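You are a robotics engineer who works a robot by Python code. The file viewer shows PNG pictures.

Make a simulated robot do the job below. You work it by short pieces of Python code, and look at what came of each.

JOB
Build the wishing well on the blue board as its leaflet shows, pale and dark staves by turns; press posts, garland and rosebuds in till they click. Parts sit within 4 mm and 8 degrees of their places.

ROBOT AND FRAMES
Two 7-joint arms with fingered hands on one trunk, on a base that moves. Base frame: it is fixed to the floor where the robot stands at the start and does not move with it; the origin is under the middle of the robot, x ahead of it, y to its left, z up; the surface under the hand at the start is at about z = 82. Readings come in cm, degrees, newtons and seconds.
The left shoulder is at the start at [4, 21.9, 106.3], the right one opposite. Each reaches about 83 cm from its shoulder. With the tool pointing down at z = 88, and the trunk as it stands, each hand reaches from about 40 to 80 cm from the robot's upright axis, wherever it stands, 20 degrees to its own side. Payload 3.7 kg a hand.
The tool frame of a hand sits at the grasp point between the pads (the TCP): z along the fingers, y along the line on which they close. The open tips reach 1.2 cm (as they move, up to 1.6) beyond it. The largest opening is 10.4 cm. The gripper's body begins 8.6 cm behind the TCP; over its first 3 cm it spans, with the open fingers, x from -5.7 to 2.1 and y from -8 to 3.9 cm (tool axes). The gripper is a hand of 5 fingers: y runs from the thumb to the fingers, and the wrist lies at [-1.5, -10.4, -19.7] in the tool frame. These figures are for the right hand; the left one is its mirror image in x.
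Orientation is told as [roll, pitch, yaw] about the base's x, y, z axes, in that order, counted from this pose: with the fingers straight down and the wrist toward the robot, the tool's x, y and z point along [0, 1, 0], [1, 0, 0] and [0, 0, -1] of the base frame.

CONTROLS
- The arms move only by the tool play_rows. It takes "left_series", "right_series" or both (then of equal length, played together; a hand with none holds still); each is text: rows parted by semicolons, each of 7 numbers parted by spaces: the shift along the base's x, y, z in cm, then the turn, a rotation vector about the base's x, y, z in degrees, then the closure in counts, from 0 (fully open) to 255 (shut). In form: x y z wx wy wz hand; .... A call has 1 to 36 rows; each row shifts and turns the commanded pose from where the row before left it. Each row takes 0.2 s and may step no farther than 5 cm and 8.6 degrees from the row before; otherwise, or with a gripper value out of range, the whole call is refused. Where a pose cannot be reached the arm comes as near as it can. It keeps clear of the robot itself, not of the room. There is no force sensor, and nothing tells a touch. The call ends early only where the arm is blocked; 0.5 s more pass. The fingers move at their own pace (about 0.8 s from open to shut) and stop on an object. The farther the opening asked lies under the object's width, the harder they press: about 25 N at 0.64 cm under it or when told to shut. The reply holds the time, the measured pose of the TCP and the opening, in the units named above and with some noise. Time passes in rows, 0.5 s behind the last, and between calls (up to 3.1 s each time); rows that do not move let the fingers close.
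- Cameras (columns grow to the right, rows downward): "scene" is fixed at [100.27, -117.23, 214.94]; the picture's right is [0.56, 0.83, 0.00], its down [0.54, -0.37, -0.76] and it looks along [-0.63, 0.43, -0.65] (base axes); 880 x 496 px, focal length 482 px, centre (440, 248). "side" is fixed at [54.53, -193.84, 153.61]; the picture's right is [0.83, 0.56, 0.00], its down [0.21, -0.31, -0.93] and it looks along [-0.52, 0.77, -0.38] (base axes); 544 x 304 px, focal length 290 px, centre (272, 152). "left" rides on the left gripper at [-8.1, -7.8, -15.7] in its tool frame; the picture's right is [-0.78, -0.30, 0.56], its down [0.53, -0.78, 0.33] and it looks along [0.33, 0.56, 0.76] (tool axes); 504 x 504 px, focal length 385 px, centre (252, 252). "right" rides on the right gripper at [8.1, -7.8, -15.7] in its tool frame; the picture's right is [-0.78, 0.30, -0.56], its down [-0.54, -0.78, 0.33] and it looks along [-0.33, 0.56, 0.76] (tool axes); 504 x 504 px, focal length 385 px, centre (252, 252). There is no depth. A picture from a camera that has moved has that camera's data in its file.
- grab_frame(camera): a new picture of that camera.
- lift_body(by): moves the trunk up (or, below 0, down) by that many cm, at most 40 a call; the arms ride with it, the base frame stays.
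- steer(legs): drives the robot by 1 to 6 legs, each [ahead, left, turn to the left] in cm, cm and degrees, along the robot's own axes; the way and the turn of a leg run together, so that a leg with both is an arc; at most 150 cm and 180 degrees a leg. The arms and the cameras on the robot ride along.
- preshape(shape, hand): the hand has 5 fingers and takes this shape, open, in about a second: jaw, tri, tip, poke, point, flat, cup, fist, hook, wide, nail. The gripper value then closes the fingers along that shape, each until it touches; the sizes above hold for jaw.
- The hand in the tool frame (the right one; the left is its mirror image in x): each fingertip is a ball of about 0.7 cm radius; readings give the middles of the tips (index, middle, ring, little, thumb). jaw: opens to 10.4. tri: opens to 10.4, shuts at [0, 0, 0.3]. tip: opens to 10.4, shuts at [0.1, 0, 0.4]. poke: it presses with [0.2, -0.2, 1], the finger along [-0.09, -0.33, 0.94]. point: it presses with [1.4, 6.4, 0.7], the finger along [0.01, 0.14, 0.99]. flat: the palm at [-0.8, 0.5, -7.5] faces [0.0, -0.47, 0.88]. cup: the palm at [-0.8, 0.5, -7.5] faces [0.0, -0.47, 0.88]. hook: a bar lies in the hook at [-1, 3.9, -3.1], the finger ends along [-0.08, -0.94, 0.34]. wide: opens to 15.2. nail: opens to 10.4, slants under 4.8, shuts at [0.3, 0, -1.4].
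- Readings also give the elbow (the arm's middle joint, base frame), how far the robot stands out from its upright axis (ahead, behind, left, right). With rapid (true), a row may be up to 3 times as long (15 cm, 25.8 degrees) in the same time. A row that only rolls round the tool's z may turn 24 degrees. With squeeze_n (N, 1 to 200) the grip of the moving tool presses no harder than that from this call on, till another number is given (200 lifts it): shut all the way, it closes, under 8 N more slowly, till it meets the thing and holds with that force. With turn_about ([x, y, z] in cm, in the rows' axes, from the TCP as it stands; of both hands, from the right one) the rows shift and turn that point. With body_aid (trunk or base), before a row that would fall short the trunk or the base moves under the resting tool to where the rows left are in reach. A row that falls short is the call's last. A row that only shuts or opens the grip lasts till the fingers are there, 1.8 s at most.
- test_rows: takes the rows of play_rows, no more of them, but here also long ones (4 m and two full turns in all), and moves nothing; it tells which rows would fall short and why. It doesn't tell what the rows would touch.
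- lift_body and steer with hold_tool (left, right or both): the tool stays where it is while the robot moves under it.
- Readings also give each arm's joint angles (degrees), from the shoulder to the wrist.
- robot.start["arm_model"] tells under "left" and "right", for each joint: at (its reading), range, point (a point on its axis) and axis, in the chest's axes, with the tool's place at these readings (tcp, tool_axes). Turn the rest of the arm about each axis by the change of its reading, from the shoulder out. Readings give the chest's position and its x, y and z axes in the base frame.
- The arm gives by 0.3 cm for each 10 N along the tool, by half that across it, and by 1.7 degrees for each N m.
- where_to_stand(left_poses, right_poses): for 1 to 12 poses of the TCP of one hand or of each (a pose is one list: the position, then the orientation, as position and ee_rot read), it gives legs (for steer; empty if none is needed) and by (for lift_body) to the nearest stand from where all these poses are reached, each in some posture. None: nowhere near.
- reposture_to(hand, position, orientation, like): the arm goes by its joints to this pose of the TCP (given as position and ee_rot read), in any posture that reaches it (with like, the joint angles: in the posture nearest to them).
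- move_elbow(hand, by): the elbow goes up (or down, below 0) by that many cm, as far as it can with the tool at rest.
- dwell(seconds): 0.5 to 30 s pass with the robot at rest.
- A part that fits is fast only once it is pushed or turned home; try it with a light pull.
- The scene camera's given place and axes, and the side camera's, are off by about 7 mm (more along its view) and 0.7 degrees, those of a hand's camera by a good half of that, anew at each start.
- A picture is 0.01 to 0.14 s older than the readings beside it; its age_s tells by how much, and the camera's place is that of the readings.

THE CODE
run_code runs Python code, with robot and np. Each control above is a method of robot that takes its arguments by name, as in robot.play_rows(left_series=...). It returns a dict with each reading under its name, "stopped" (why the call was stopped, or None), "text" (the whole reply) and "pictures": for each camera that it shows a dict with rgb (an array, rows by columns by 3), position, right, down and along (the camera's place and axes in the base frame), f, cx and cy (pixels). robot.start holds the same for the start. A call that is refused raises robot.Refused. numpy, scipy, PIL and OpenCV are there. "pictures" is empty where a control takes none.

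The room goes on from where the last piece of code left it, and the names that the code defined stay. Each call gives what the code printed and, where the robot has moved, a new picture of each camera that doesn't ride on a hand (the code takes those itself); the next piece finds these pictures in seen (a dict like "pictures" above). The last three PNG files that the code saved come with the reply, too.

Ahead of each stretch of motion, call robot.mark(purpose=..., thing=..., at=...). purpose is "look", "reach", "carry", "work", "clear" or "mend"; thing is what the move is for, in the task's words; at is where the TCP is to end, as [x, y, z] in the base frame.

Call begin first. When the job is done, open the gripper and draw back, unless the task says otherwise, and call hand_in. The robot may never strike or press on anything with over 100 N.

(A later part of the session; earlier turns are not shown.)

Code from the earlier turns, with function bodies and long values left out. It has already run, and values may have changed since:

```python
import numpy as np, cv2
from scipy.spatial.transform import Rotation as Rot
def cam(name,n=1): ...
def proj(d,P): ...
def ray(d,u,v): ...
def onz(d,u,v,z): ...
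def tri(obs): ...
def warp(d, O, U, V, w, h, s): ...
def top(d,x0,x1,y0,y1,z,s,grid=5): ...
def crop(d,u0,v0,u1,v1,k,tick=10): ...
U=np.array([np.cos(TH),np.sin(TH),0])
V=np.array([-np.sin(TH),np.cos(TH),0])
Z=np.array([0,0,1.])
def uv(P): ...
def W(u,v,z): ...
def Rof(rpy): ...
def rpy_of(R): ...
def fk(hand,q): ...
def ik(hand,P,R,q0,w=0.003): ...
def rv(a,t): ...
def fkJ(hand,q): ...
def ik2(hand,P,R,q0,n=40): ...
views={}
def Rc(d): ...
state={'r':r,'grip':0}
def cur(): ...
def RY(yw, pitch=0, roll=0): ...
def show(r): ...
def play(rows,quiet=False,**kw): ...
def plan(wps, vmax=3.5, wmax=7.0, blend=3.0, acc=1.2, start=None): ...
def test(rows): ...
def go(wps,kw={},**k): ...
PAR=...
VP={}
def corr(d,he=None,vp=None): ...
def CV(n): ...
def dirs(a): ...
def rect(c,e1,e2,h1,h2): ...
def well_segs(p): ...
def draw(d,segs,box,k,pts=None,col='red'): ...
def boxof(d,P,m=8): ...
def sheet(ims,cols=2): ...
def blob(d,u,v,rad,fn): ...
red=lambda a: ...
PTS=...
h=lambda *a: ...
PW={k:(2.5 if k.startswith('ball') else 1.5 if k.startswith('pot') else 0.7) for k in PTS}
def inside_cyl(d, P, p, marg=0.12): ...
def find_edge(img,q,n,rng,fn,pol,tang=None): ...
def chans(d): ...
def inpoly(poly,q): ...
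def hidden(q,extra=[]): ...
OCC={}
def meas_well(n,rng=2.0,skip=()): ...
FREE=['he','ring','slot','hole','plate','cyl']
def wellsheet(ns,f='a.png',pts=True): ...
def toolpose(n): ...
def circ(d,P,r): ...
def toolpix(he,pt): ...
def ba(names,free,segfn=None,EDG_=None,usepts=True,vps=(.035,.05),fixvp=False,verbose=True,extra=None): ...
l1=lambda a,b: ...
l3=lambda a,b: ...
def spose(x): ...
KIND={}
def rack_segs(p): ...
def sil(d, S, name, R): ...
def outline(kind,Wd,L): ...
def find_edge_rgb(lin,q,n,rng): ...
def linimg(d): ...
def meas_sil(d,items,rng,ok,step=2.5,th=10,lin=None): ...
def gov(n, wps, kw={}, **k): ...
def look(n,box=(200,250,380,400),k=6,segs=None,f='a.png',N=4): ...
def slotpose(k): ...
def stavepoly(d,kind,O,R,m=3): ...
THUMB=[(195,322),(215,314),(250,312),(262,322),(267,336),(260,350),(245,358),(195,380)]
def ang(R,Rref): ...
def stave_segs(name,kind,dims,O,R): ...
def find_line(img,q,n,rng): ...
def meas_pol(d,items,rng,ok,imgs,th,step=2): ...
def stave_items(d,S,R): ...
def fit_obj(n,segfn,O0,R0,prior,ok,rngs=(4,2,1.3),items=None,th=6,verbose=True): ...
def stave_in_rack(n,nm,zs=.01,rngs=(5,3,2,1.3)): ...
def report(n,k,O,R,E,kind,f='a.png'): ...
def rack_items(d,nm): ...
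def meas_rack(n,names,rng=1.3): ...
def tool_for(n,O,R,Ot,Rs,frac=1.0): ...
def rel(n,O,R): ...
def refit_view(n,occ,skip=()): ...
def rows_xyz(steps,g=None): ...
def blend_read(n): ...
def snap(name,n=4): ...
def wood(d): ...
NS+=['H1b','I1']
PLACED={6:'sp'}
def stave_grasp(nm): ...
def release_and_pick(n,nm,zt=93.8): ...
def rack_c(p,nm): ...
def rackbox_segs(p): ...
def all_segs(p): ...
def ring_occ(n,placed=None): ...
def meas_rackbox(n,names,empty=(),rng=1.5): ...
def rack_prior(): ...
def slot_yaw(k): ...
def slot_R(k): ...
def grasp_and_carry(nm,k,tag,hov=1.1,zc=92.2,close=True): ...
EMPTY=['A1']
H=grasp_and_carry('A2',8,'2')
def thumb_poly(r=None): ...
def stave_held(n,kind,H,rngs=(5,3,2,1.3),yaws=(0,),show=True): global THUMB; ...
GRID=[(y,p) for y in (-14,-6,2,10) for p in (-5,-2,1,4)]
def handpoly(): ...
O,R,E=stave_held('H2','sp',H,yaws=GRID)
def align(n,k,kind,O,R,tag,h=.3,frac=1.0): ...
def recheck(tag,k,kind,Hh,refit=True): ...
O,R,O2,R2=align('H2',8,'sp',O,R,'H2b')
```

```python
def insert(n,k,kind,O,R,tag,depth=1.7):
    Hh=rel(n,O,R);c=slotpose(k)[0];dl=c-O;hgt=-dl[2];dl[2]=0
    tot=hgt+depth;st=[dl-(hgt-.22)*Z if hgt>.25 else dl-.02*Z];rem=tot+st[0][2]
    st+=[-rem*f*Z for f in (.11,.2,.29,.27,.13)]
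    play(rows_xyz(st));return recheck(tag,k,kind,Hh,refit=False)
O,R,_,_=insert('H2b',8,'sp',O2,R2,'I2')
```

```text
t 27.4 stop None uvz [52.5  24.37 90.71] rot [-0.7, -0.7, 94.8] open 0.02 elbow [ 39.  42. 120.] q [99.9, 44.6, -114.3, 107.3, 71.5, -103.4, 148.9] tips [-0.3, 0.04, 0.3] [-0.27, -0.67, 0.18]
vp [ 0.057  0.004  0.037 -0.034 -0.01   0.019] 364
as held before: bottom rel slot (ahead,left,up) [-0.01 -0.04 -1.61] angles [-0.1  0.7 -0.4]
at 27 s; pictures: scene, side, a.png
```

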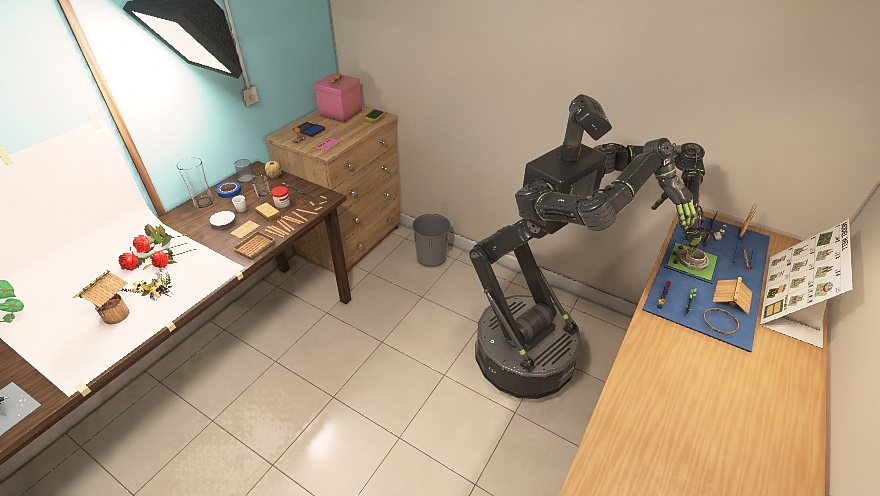

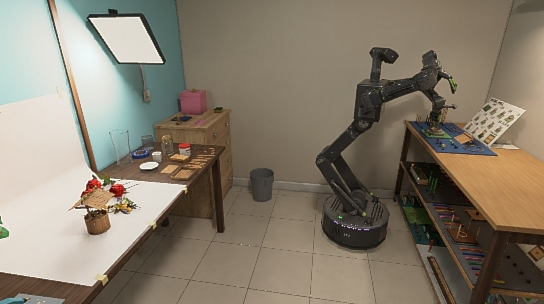

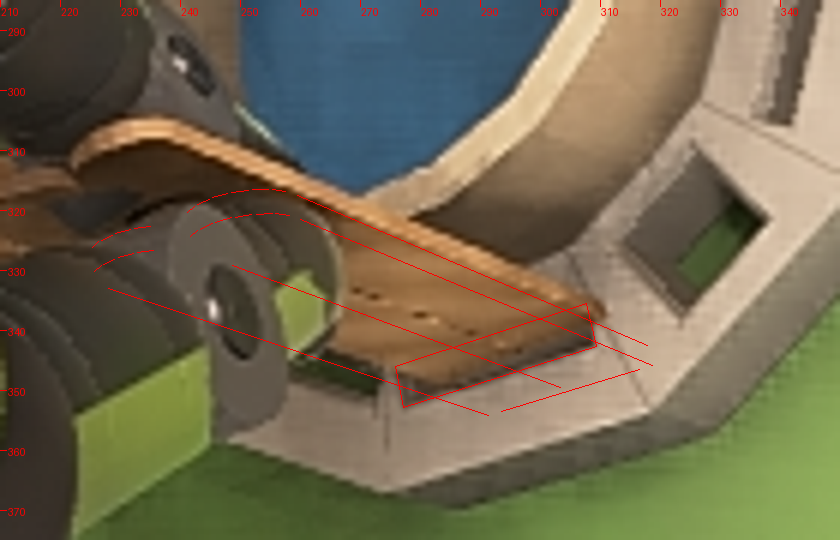

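```python
d=CV('I2');c,e,t=slotpose(8);Rs=slot_R(8);zr=PAR['ring'][3]
for nm,p in dict(footR=(311,337.7),footL=(281.5,349.5)).items(): print(nm,(Rs.T@(onz(d,*p,zr)-c)).round(2))
THUMB=thumb_poly()
O0=c+Rs@[.2,-.2,0];R0=Rs.copy();best=[]
for yw in (-6,0,6):
  for pt in (-3,0,3):
    for rl in (-2,2):
        R0=Rs@Rot.from_euler('zyx',[yw,pt,rl],degrees=True).as_matrix()
        O,R,E=fit_obj('I2',lambda O,R:stave_segs('s','sp',PAR['sp'],O,R),O0,R0,lambda O,R:np.r_[(O-O0)/[.5,.5,.02],ang(R,Rs)/10],lambda P,q:not inpoly(THUMB,q),rngs=(5,3,2,1.3),verbose=False)
        S=stave_segs('s','sp',PAR['sp'],O,R);q=proj(d,np.array([S[x[0]] for x in E]));tt=q[:,1]-q[:,0];tt/=np.linalg.norm(tt,axis=1)[:,None];o=np.array([x[1:3] for x in E])-q[:,0]
        best.append((np.exp(-((tt[:,0]*o[:,1]-tt[:,1]*o[:,0])/.5)**2).sum(),O,R,E))
sc,O,R,E=max(best,key=lambda b:b[0]);print(sc,len(E));report('I2',8,O,R,E,'sp',f=None)
Hh=rel('I2',O,R);s_=(0.25-Hh[0][2])/Hh[1][2,2];print(Hh[0].round(2),'pinch',(Hh[0]+Hh[1][:,2]*s_).round(2))
sheet([state['im2'],crop(views['I2'],150,255,330,385,5)]).save('a.png')
```

```text
footR [ 0.04 -1.28  0.  ]
footL [-0.09  0.78  0.  ]
90.83092655328122 109
bottom rel slot (ahead,left,up) [ 0.06 -0.3  -0.  ] angles [-1.6  1.3  2.6]
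[-0.22 -0.39  5.36] pinch [-0.17 -0.2   0.25]
at 27 s; pictures: a.png
```

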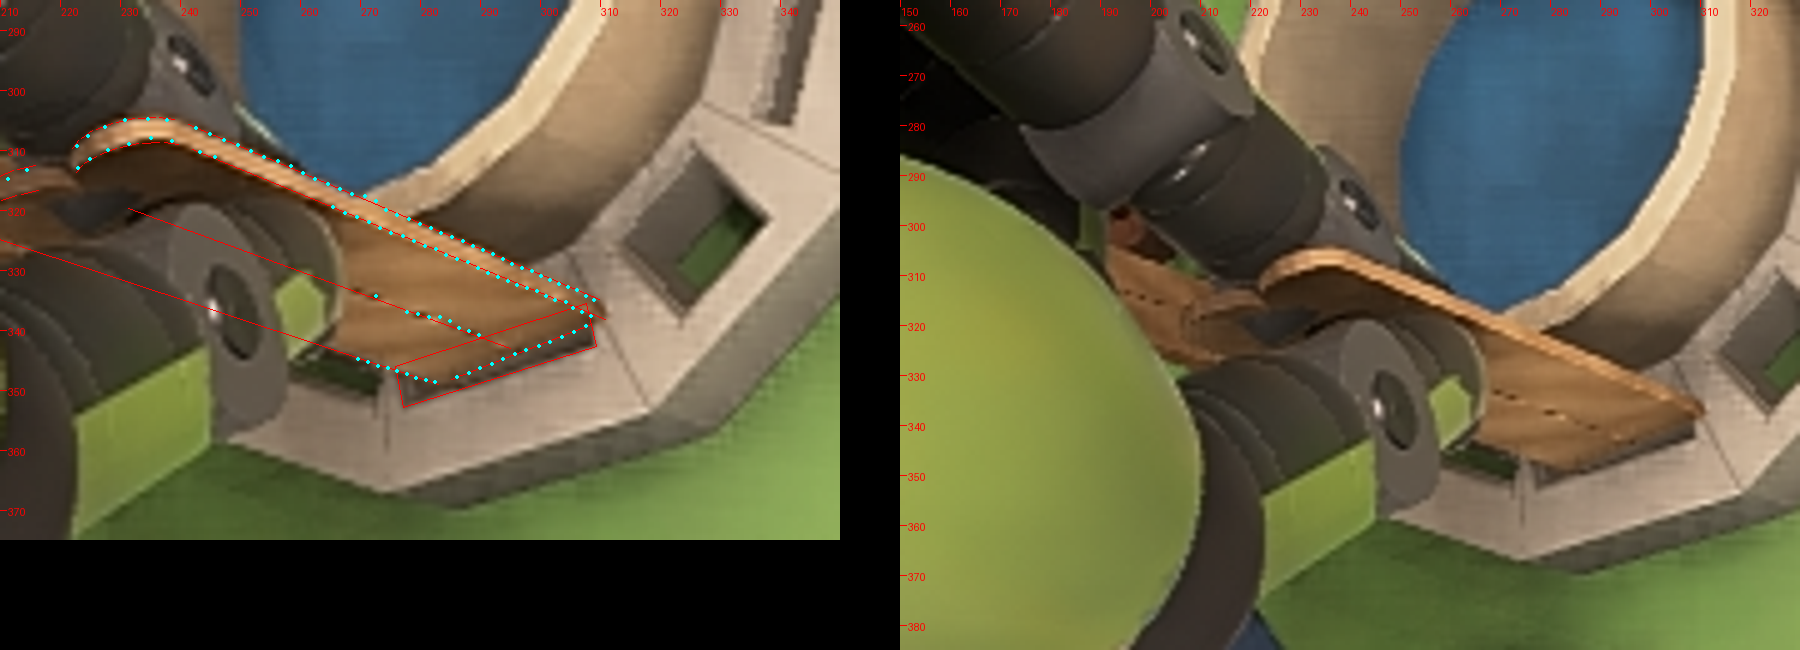

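```python
robot.mark(purpose='mend',thing='pale stave',at=(toolpose('I2')[0]-1.5*Z).tolist())
play(rows_xyz([.25*Z,Rs@[-.04,.2,.05],Rs@[-.02,.1,0]]),squeeze_n=5)
O,R,O2,R2=recheck('H2c',8,'sp',Hh)
```

```text
t 28.4 stop None uvz [52.34 24.43 90.98] rot [-0.7, -0.7, 94.8] open 0.02 elbow [ 39.  42. 120.] q [100.2, 44.9, -114.1, 108.0, 71.7, -104.0, 149.2] tips [-0.21, 0.23, 0.41] [-0.19, -0.51, 0.24]
vp [-0.046 -0.043  0.038 -0.052 -0.001  0.012] 366
as held before: bottom rel slot (ahead,left,up) [ 0.02 -0.07  0.3 ] angles [-1.5  1.2  2.6]
score 14.3 30 prior [ 0.3 -0.3 -0.   0.  -0.  -0.2]
refit: bottom rel slot (ahead,left,up) [ 0.23 -0.05  0.3 ] angles [-1.3  1.   0.1]
at 28 s; pictures: scene, side, a.png
```

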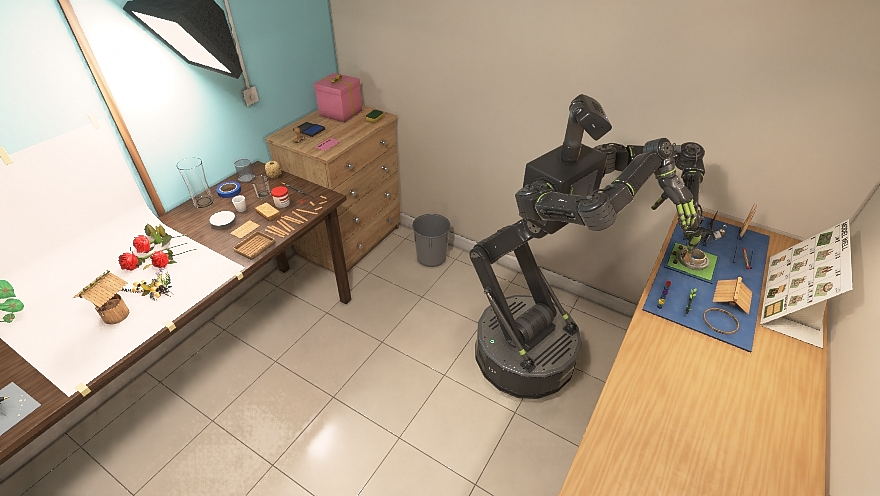

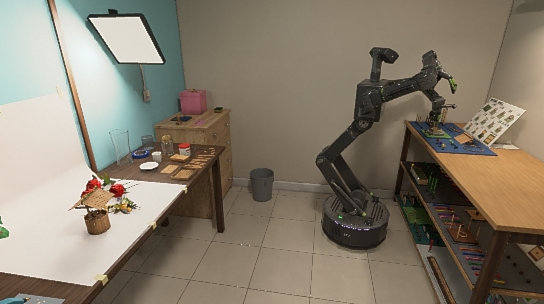

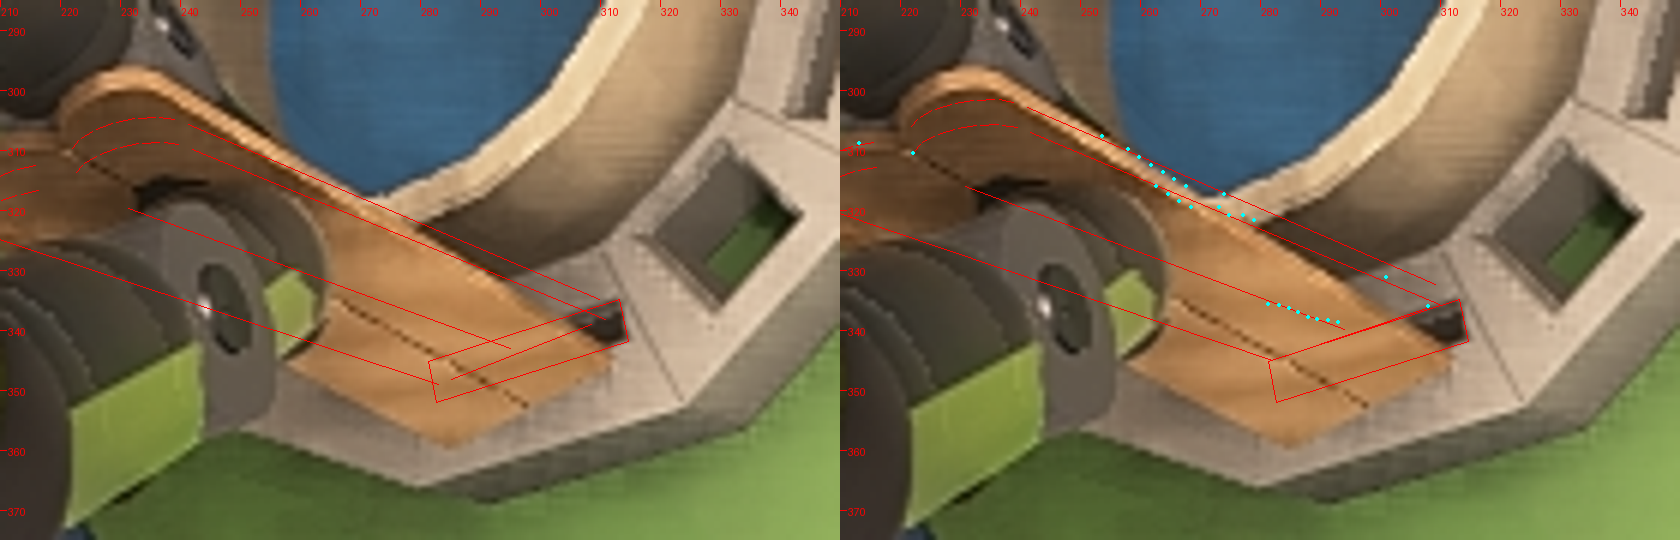

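```python
def score(n,kind,O,R,E):
    S=stave_segs('s',kind,PAR[kind],O,R);q=proj(CV(n),np.array([S[x[0]] for x in E]));tt=q[:,1]-q[:,0];tt/=np.linalg.norm(tt,axis=1)[:,None];o=np.array([x[1:3] for x in E])-q[:,0]
    return np.exp(-((tt[:,0]*o[:,1]-tt[:,1]*o[:,0])/.5)**2).sum()
G2_=[(y,p) for y in (-6,3,12) for p in (5,8,11,14)]
O,R,E=stave_held('H2c','sp',Hh,yaws=G2_);report('H2c',8,O,R,E,'sp');print(rel('H2c',O,R)[0].round(2))
```

```text
score 105.1 130 prior [-1.1  0.4 -0.2 -0.   1.5  0.4]
bottom rel slot (ahead,left,up) [-0.56 -0.07  0.35] angles [-1.7  8.9  8.4]
[-0.11 -0.96  5.3 ]
at 28 s; pictures: a.png
```

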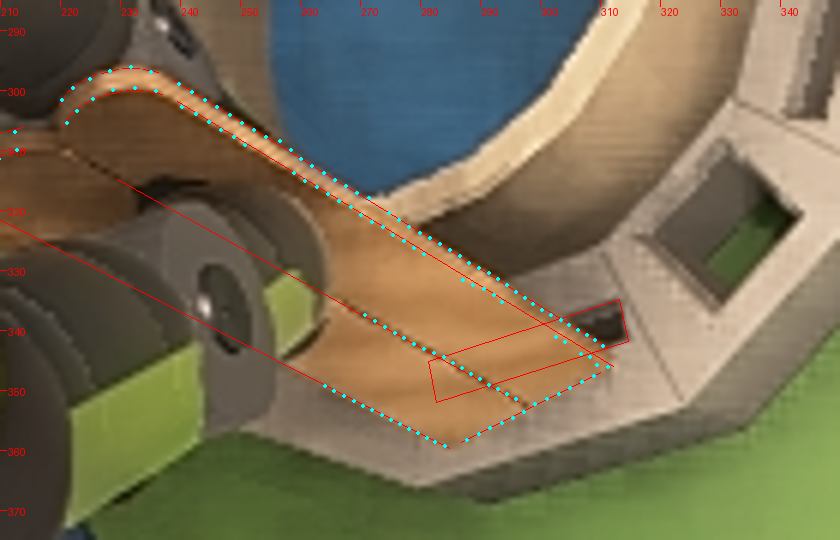

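```python
O,R,O2,R2=align('H2c',8,'sp',O,R,'H2d',h=.3)
```

```text
t 29.5 stop None uvz [52.31 24.24 91.01] rot [-0.5, -9.4, 86.4] open 0.02 elbow [ 40.  40. 120.] q [100.3, 40.9, -117.6, 111.2, 65.0, -107.4, 148.3] tips [-0.24, 0.26, 0.4] [-0.11, -0.55, 0.18]
vp [ 0.026 -0.067  0.011 -0.046 -0.006 -0.038] 326
as held before: bottom rel slot (ahead,left,up) [-0.14 -0.01  0.28] angles [-0.5  0.3  0.2]
score 27.0 61 prior [ 0.   0.   0.  -0.2 -0.1  0. ]
refit: bottom rel slot (ahead,left,up) [-0.01 -0.09  0.3 ] angles [-1.4 -0.   0.5]
at 30 s; pictures: scene, side, a.png
```

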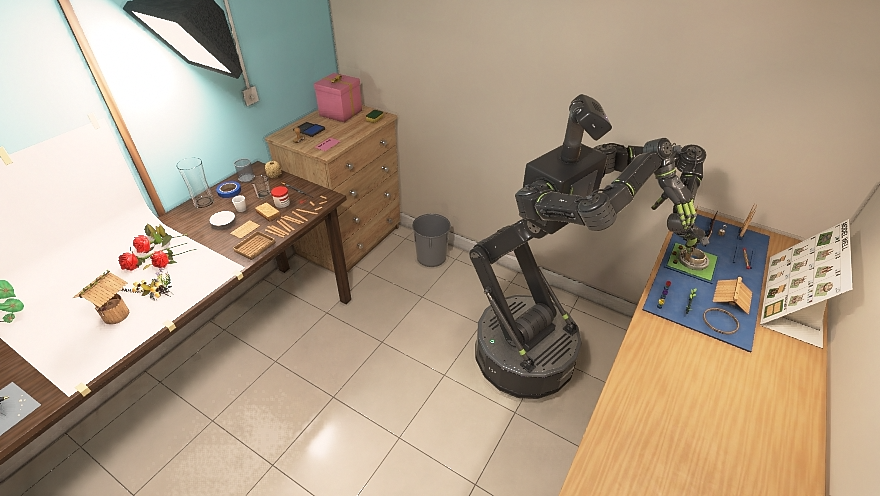

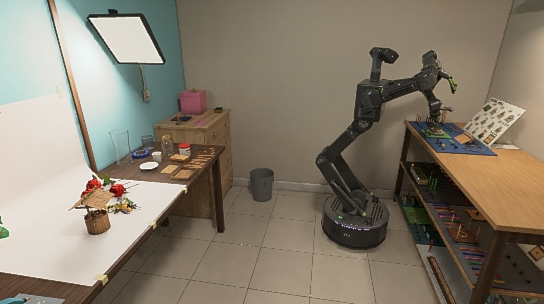

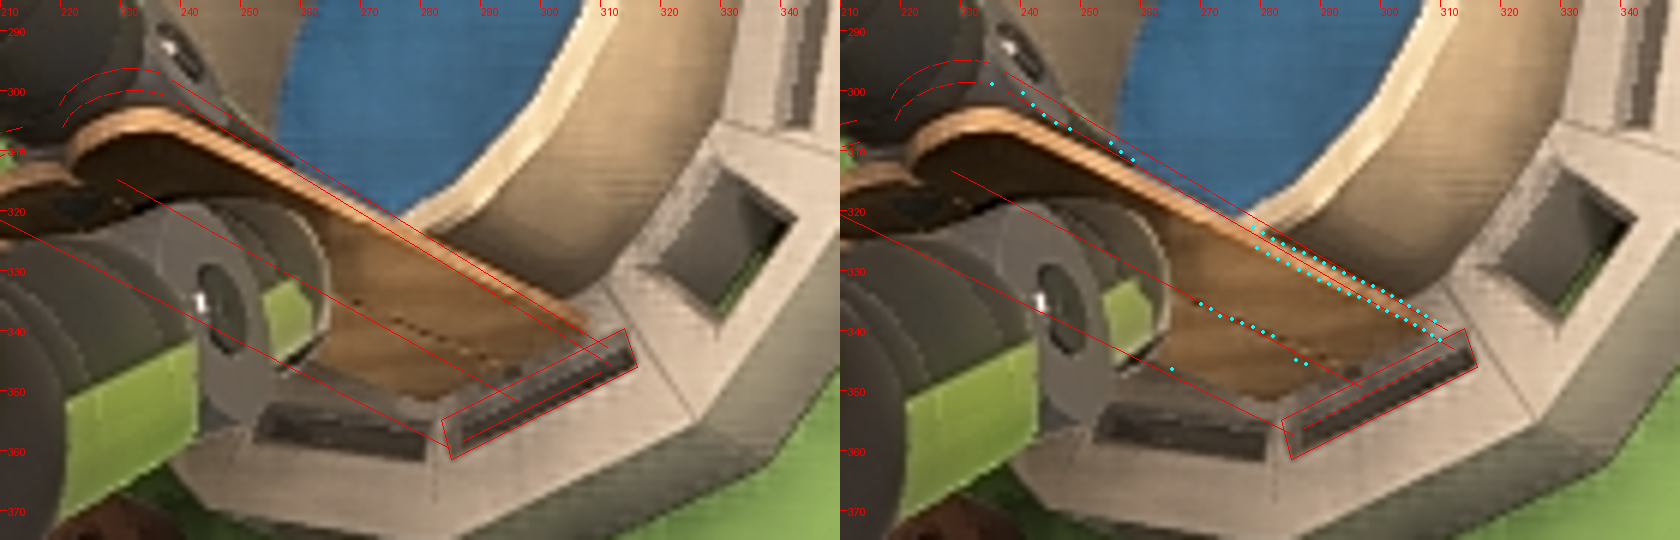

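```python
O,R,E=stave_held('H2d','sp',Hh,yaws=[(y,p) for y in (-6,0,6) for p in (-3,0,3)]);report('H2d',8,O,R,E,'sp',f='b.png');print(rel('H2d',O,R)[0].round(2))
Hd=rel('H2d',O,R)
O,R,O2,R2=align('H2d',8,'sp',O,R,'H2e',h=.25)
```

```text
score 98.4 115 prior [-1.6  0.5 -0.3  0.3  0.3  0.2]
bottom rel slot (ahead,left,up) [0.36 0.1  0.3 ] angles [ 0.8 -6.1 -3.1]
[-0.01 -0.46  5.37]
t 31.1 stop None uvz [52.27 24.43 91.04] rot [-0.8, -3.7, 89.4] open 0.02 elbow [ 39.  41. 120.] q [100.2, 44.3, -115.2, 110.1, 67.7, -104.5, 146.9] tips [-0.24, 0.26, 0.4] [-0.11, -0.55, 0.18]
vp [ 0.083 -0.02  -0.03  -0.058 -0.019  0.011] 367
as held before: bottom rel slot (ahead,left,up) [0.18 0.11 0.24] angles [ 0.2 -0.5 -0.3]
score 93.6 105 prior [-0.7  0.7 -0.  -0.2  0.2 -0. ]
refit: bottom rel slot (ahead,left,up) [0.18 0.12 0.25] angles [-0.6  0.4 -0.6]
at 31 s; pictures: scene, side, b.png, a.png
```

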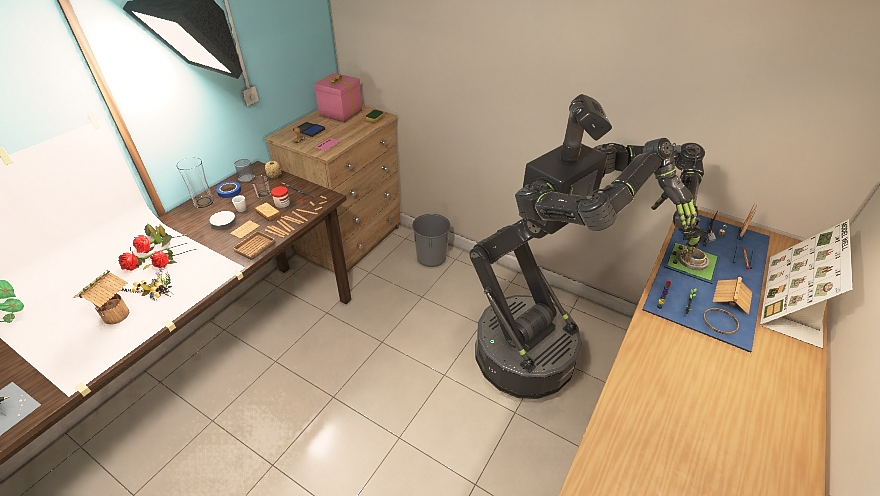

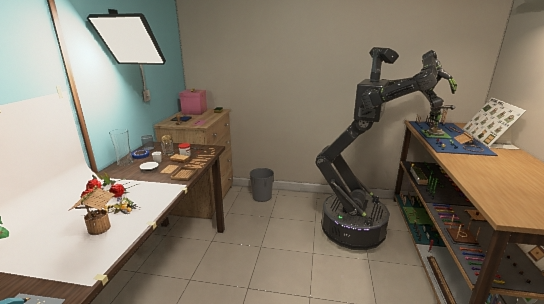

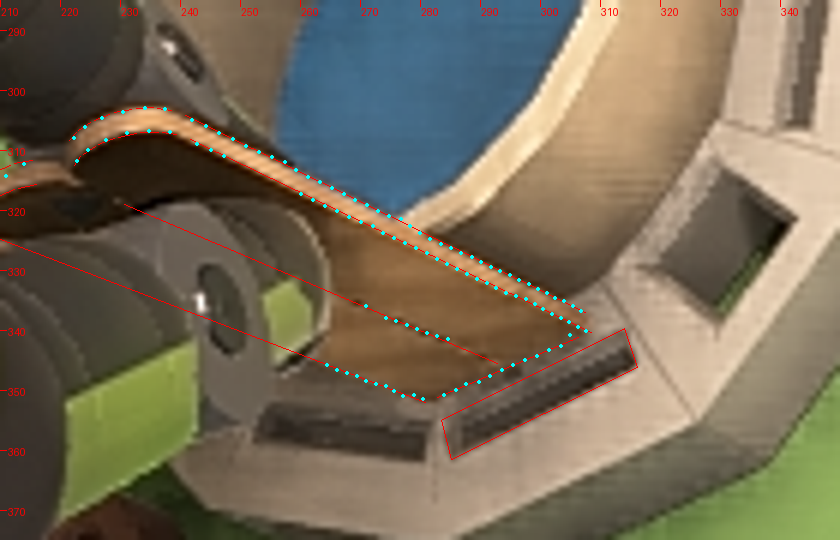

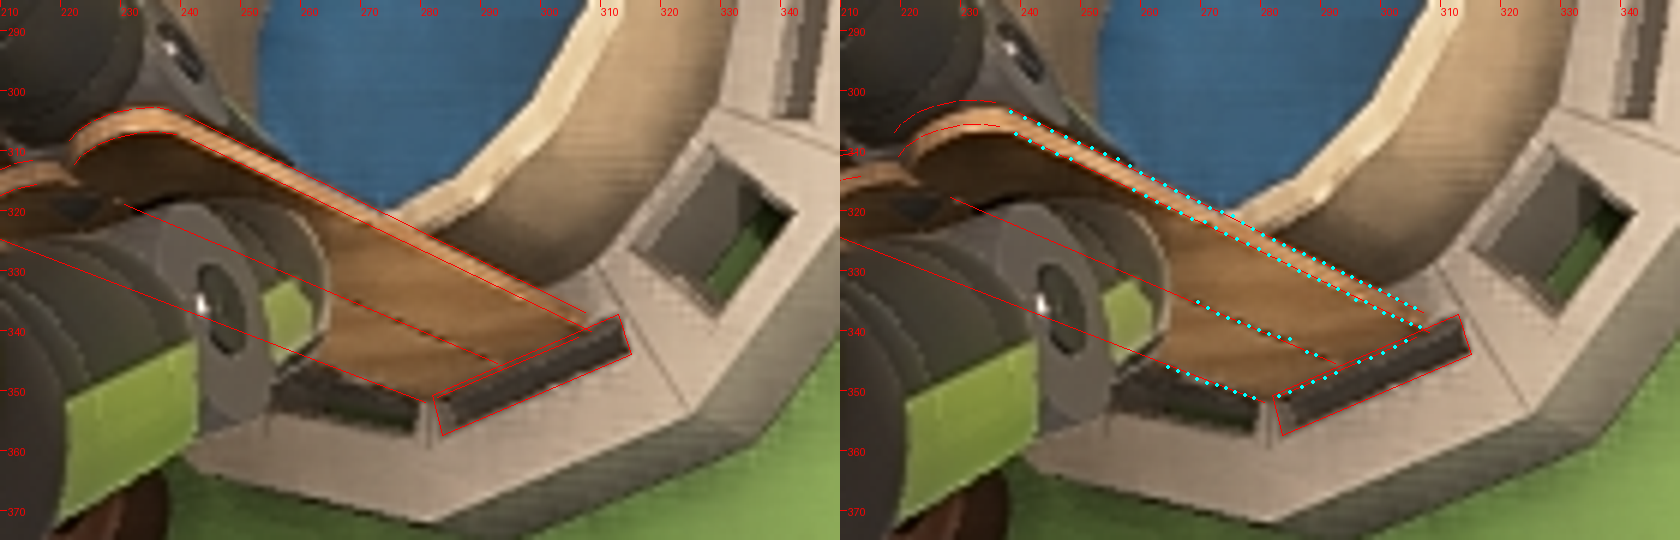

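```python
def dip(n,k,kind,O,R,tag,depth=.4,gain=.9,c=None):
    Hh=rel(n,O,R);c=slotpose(k)[0] if c is None else c;dl=c-O;hgt=-dl[2];dl[2]=0;dl*=gain
    z0=max(0,hgt-.2);rem=hgt-z0+depth
    play(rows_xyz([dl-z0*Z,-.12*Z,-(rem-.12)*.5*Z,-(rem-.12)*.5*Z]));return recheck(tag,k,kind,Hh,refit=False)
O,R,_,_=dip('H2e',8,'sp',O,R,'I2b')
```

```text
t 32.4 stop None uvz [52.31 24.21 90.44] rot [-0.8, -3.7, 89.4] open 0.02 elbow [ 39.  41. 120.] q [100.6, 43.4, -116.7, 109.6, 68.1, -103.3, 147.6] tips [-0.24, 0.26, 0.4] [-0.04, -0.49, 0.16]
vp [ 0.06   0.004 -0.024 -0.056 -0.007 -0.001] 345
as held before: bottom rel slot (ahead,left,up) [ 0.02 -0.05 -0.46] angles [ 0.2 -0.5 -0.3]
at 32 s; pictures: scene, side, a.png
```

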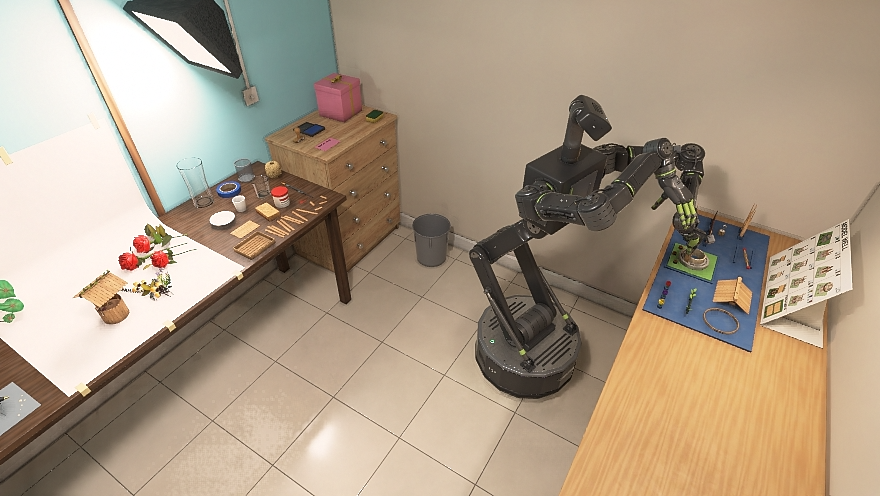

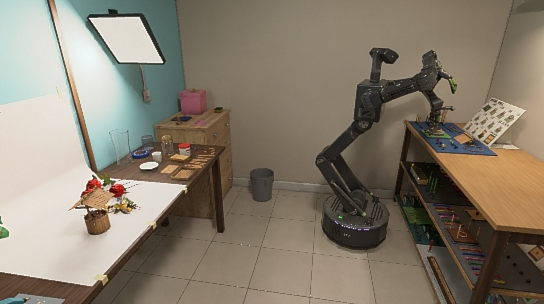

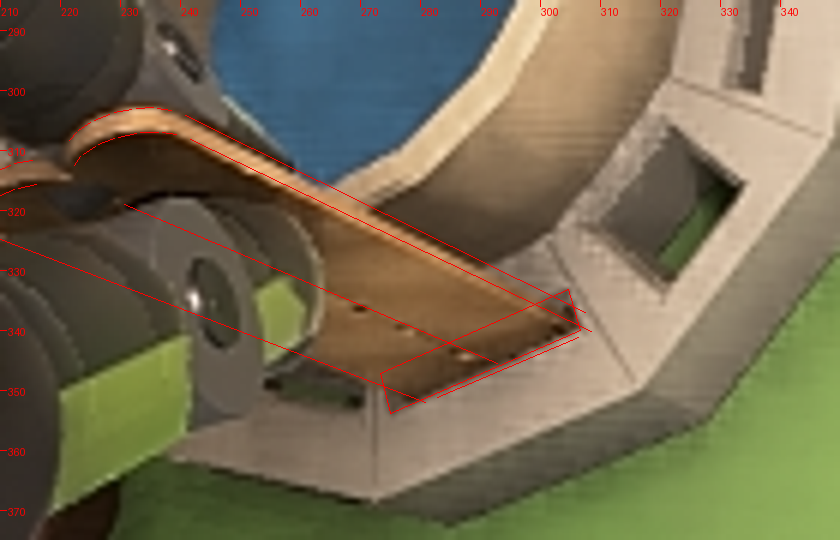

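```python
play(rows_xyz([-.3*Z,-.45*Z,-.3*Z]))
O,R,_,_=recheck('I2c',8,'sp',rel('I2b',O,R),refit=False);PLACED[8]='sp'
rack_prior()
for nm in KIND: PAR[nm][:2]+=np.array([-.03,-.027])
def stave_grasp(nm):
    O,R=spose(PAR[nm]);L=PAR[KIND[nm]][2];return O+R@[0,0,L-.95]+.33*Z-.08*U+.04*V
release_and_pick('I2c','A3',zt=94)
look('G3',segs=lambda d:[it[1:3] for it in rack_items(d,'A3')],f='b.png')
```

```text
t 33.2 stop None uvz [52.41 24.36 89.27] rot [-0.7, -3.8, 89.4] open 0.02 elbow [ 39.  41. 119.] q [99.3, 43.2, -117.1, 109.3, 67.2, -102.6, 148.3] tips [-0.24, 0.26, 0.4] [-0.04, -0.49, 0.16]
vp [ 0.029 -0.12   0.046 -0.053 -0.02   0.019] 349
as held before: bottom rel slot (ahead,left,up) [ 0.01 -0.02 -1.44] angles [ 0.2 -0.5 -0.3]
t 38.2 stop None uvz [49.2  51.55 89.61] rot [-0.1, 0.2, 24.2] open 2.18 elbow [ 10.  60. 111.] q [116.5, 112.4, -120.2, 110.0, 66.4, -53.2, 21.0] tips [0.03, 1.85, 0.39] [0.02, -1.93, 0.26]
G3 tool [49.24 51.48 89.55] [0.07 0.1  0.29]
at 38 s; pictures: scene, side, a.png, b.png
```

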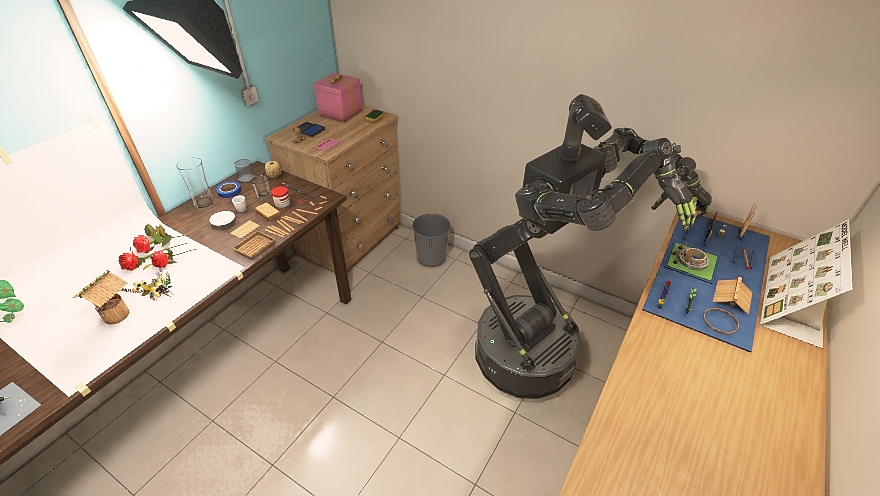

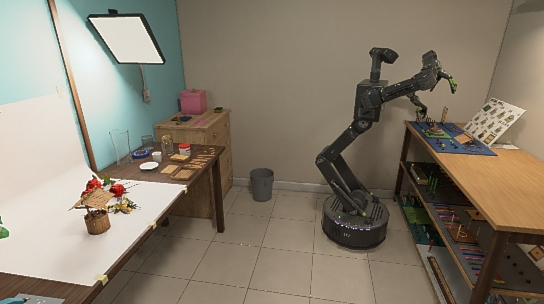

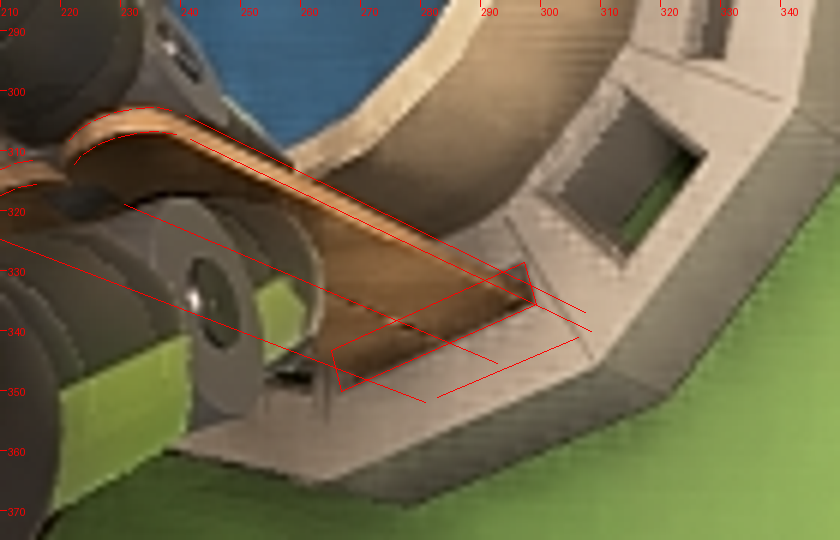

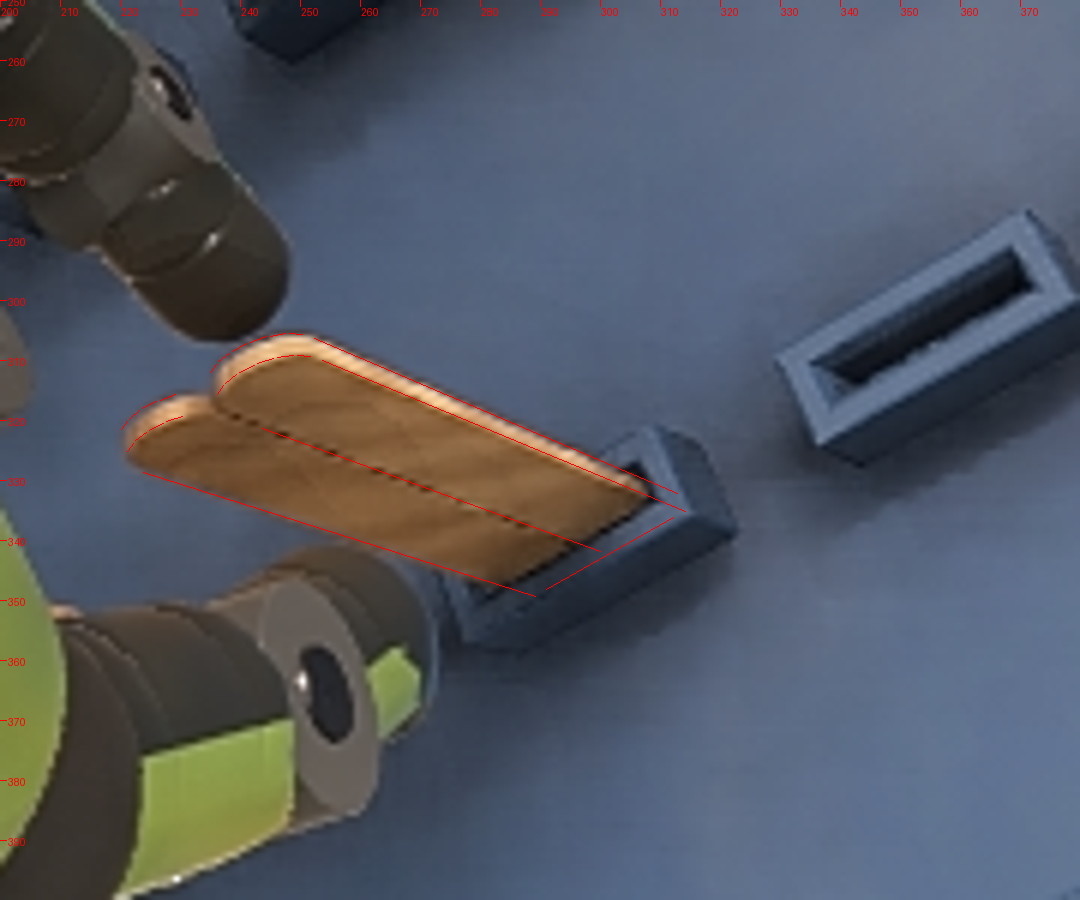

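```python
play([[0,0,0,0,0,0,252]],squeeze_n=4)
look('G3c',segs=lambda d:[it[1:3] for it in rack_items(d,'A3')],f='b.png')
crop(cam('scene',4),650,190,790,300,8).save('a.png')
```

```text
t 40.1 stop None uvz [49.3  51.38 89.57] rot [-0.1, 0.2, 24.2] open 0.03 elbow [ 10.  59. 111.] q [116.5, 112.2, -120.3, 109.9, 66.3, -53.1, 21.2] tips [-0.26, 0.45, 0.38] [-0.02, -0.9, 0.25]
G3c tool [49.37 51.42 89.57] [0.05 0.25 0.22]
at 40 s; pictures: scene, side, b.png, a.png
```

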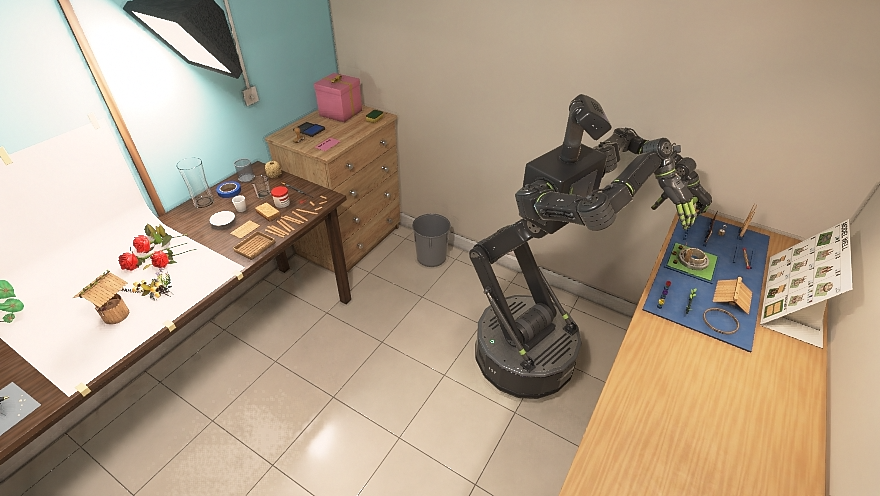

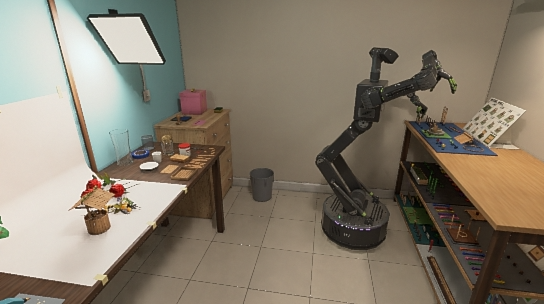

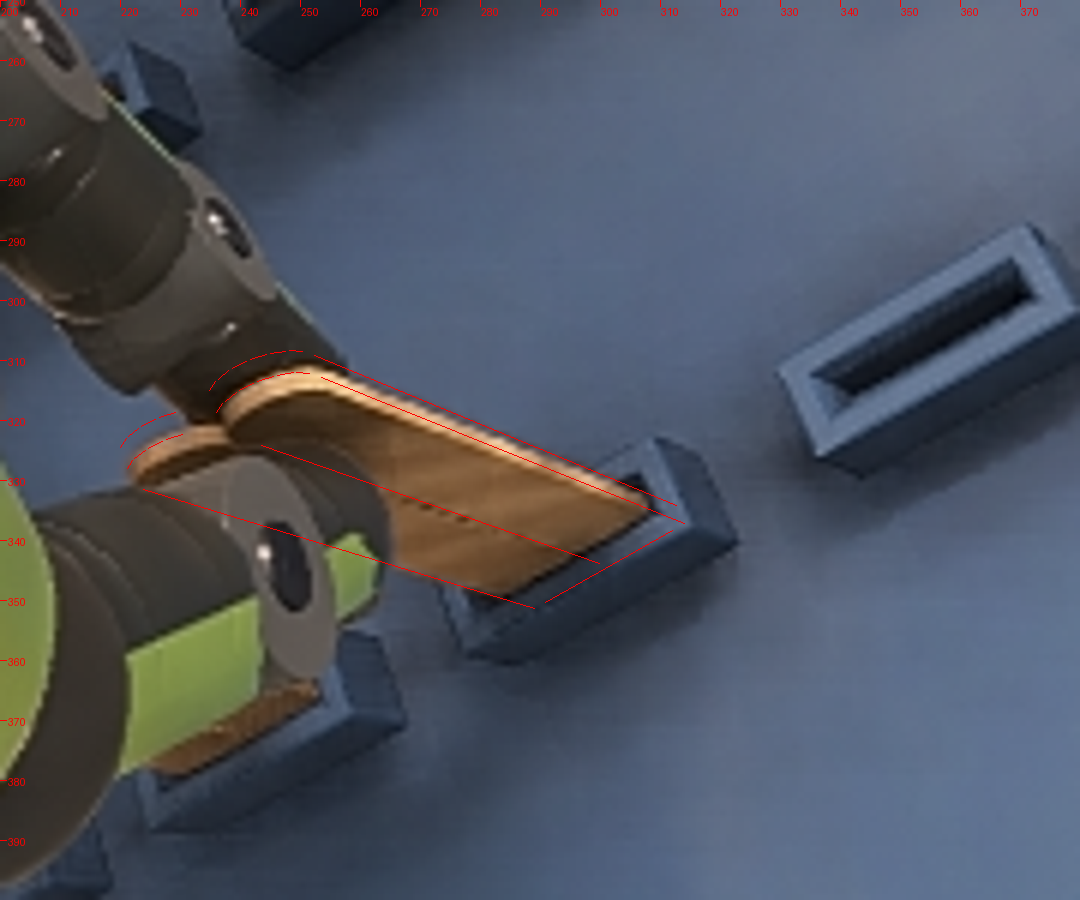

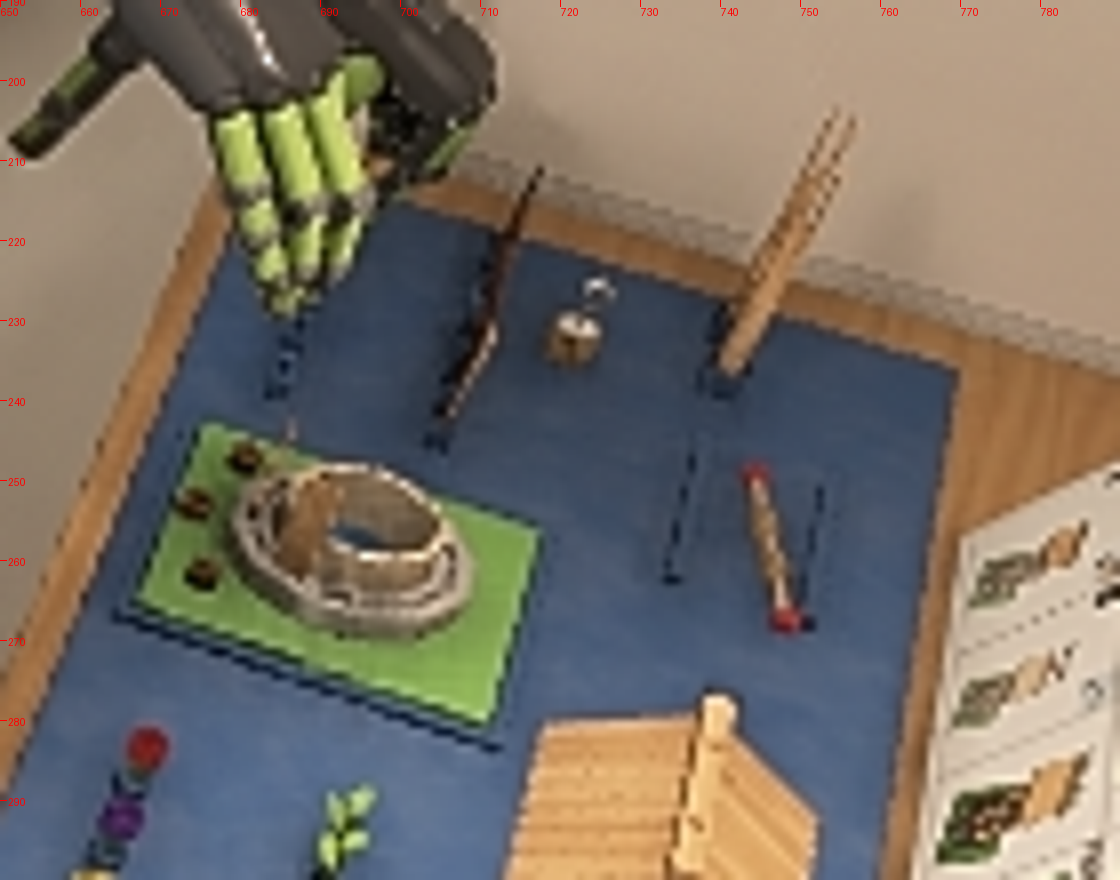

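```python
def grasp_and_carry(nm,k,tag,hov=1.0,zc=92.2,close=True,pre=(0,0,0)):
    global THUMB
    kind=KIND[nm]
    if close: play([[0,0,0,0,0,0,252]],squeeze_n=4)
    n='G'+tag+'c';snap(n);OCC[n]=ring_occ(n)+[handpoly()];THUMB=thumb_poly()
    for rng in (3,1.5):
        meas_well(n,rng);meas_rackbox(n,[x for x in KIND if (x in EMPTY and x[0]==nm[0]) or x==nm],EMPTY,rng);ba([n],[],all_segs,usepts=False,verbose=False,vps=(.06,.04))
    print('vp',VP[n].round(2))
    H=stave_in_rack(n,nm);EMPTY.append(nm);P,R=toolpose(n);print('H',H[0].round(2),'pinch',(H[0]+H[1]@[0,0,PAR[kind][2]-1]).round(2))
    c=slotpose(k)[0]
    # expect the stave to settle a little in the pinch once it is free
    pl=np.array([0,0,PAR[kind][2]-1]);Rs=R@H[1];pin=P+R@H[0]+Rs@pl;Rs=Rs@Rot.from_rotvec(np.radians(pre)).as_matrix();O=pin-Rs@pl
    Pt,Rt=tool_for(n,O,Rs,c+hov*Z,slot_R(k),1);zt=zc+H[0][2]
    robot.mark(purpose='carry',thing='pale stave' if kind=='sp' else 'dark stave',at=(Pt-(hov+1.7)*Z).tolist())
    gov(n,[([P[0],P[1],P[2]+2],None,None),([P[0],P[1],zt],None,None),([Pt[0],Pt[1],zt],Rt,None),(Pt,None,None)],vmax=3.5,blend=2.5)
    return H
def hover_measure(tag,k,kind,H,grid=None):
    n='H'+tag;snap(n);O,R,E=stave_held(n,kind,H,yaws=grid or [(y,p) for y in (-10,-3,4) for p in (-3,0,3,6)])
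    Hh=rel(n,O,R);refit_view(n,ring_occ(n)+[stavepoly(CV(n),kind,O,R),handpoly()]);Pt,Rt=toolpose(n);O,R=Pt+Rt@Hh[0],Rt@Hh[1]
    report(n,k,O,R,E,kind,f=None);d=CV(n)
    sheet([state['im2'],draw(d,well_segs(PAR).values(),(150,150,450,400),2.8)]).save('a.png');return O,R
H=grasp_and_carry('A3',4,'3',zc=87.6,close=False,pre=(0,1.5,-4))
O,R=hover_measure('3',4,'sp',H)
```

```text
vp [ 0.01  0.01  0.01 -0.   -0.01  0.02]
fit 71 med 0.06 sd [0.03 0.06 0.01 0.47 0.29 1.  ]
in rack [49.3  51.52 82.75] [ 0.6 -0.2 -1. ]
H [ 0.1  -0.06  6.84] pinch [ 0.03 -0.11  0.38]
t 43.2 stop None uvz [52.43 32.13 93.35] rot [-1.0, -1.0, -30.7] open 0.07 elbow [ 23.  57. 117.] q [111.6, 86.4, -118.9, 106.5, 105.6, -47.6, -25.8] tips [-0.26, 0.45, 0.38] [-0.02, -0.9, 0.25]
score 88.4 110 prior [ 0.1  0.1  0.1 -0.1  0.8 -0.2]
vp [-0.113  0.06   0.03  -0.015 -0.001 -0.027] 251
bottom rel slot (ahead,left,up) [-0.42 -0.2   1.07] angles [-1.   2.6  0.4]
at 43 s; pictures: scene, side, a.png
```

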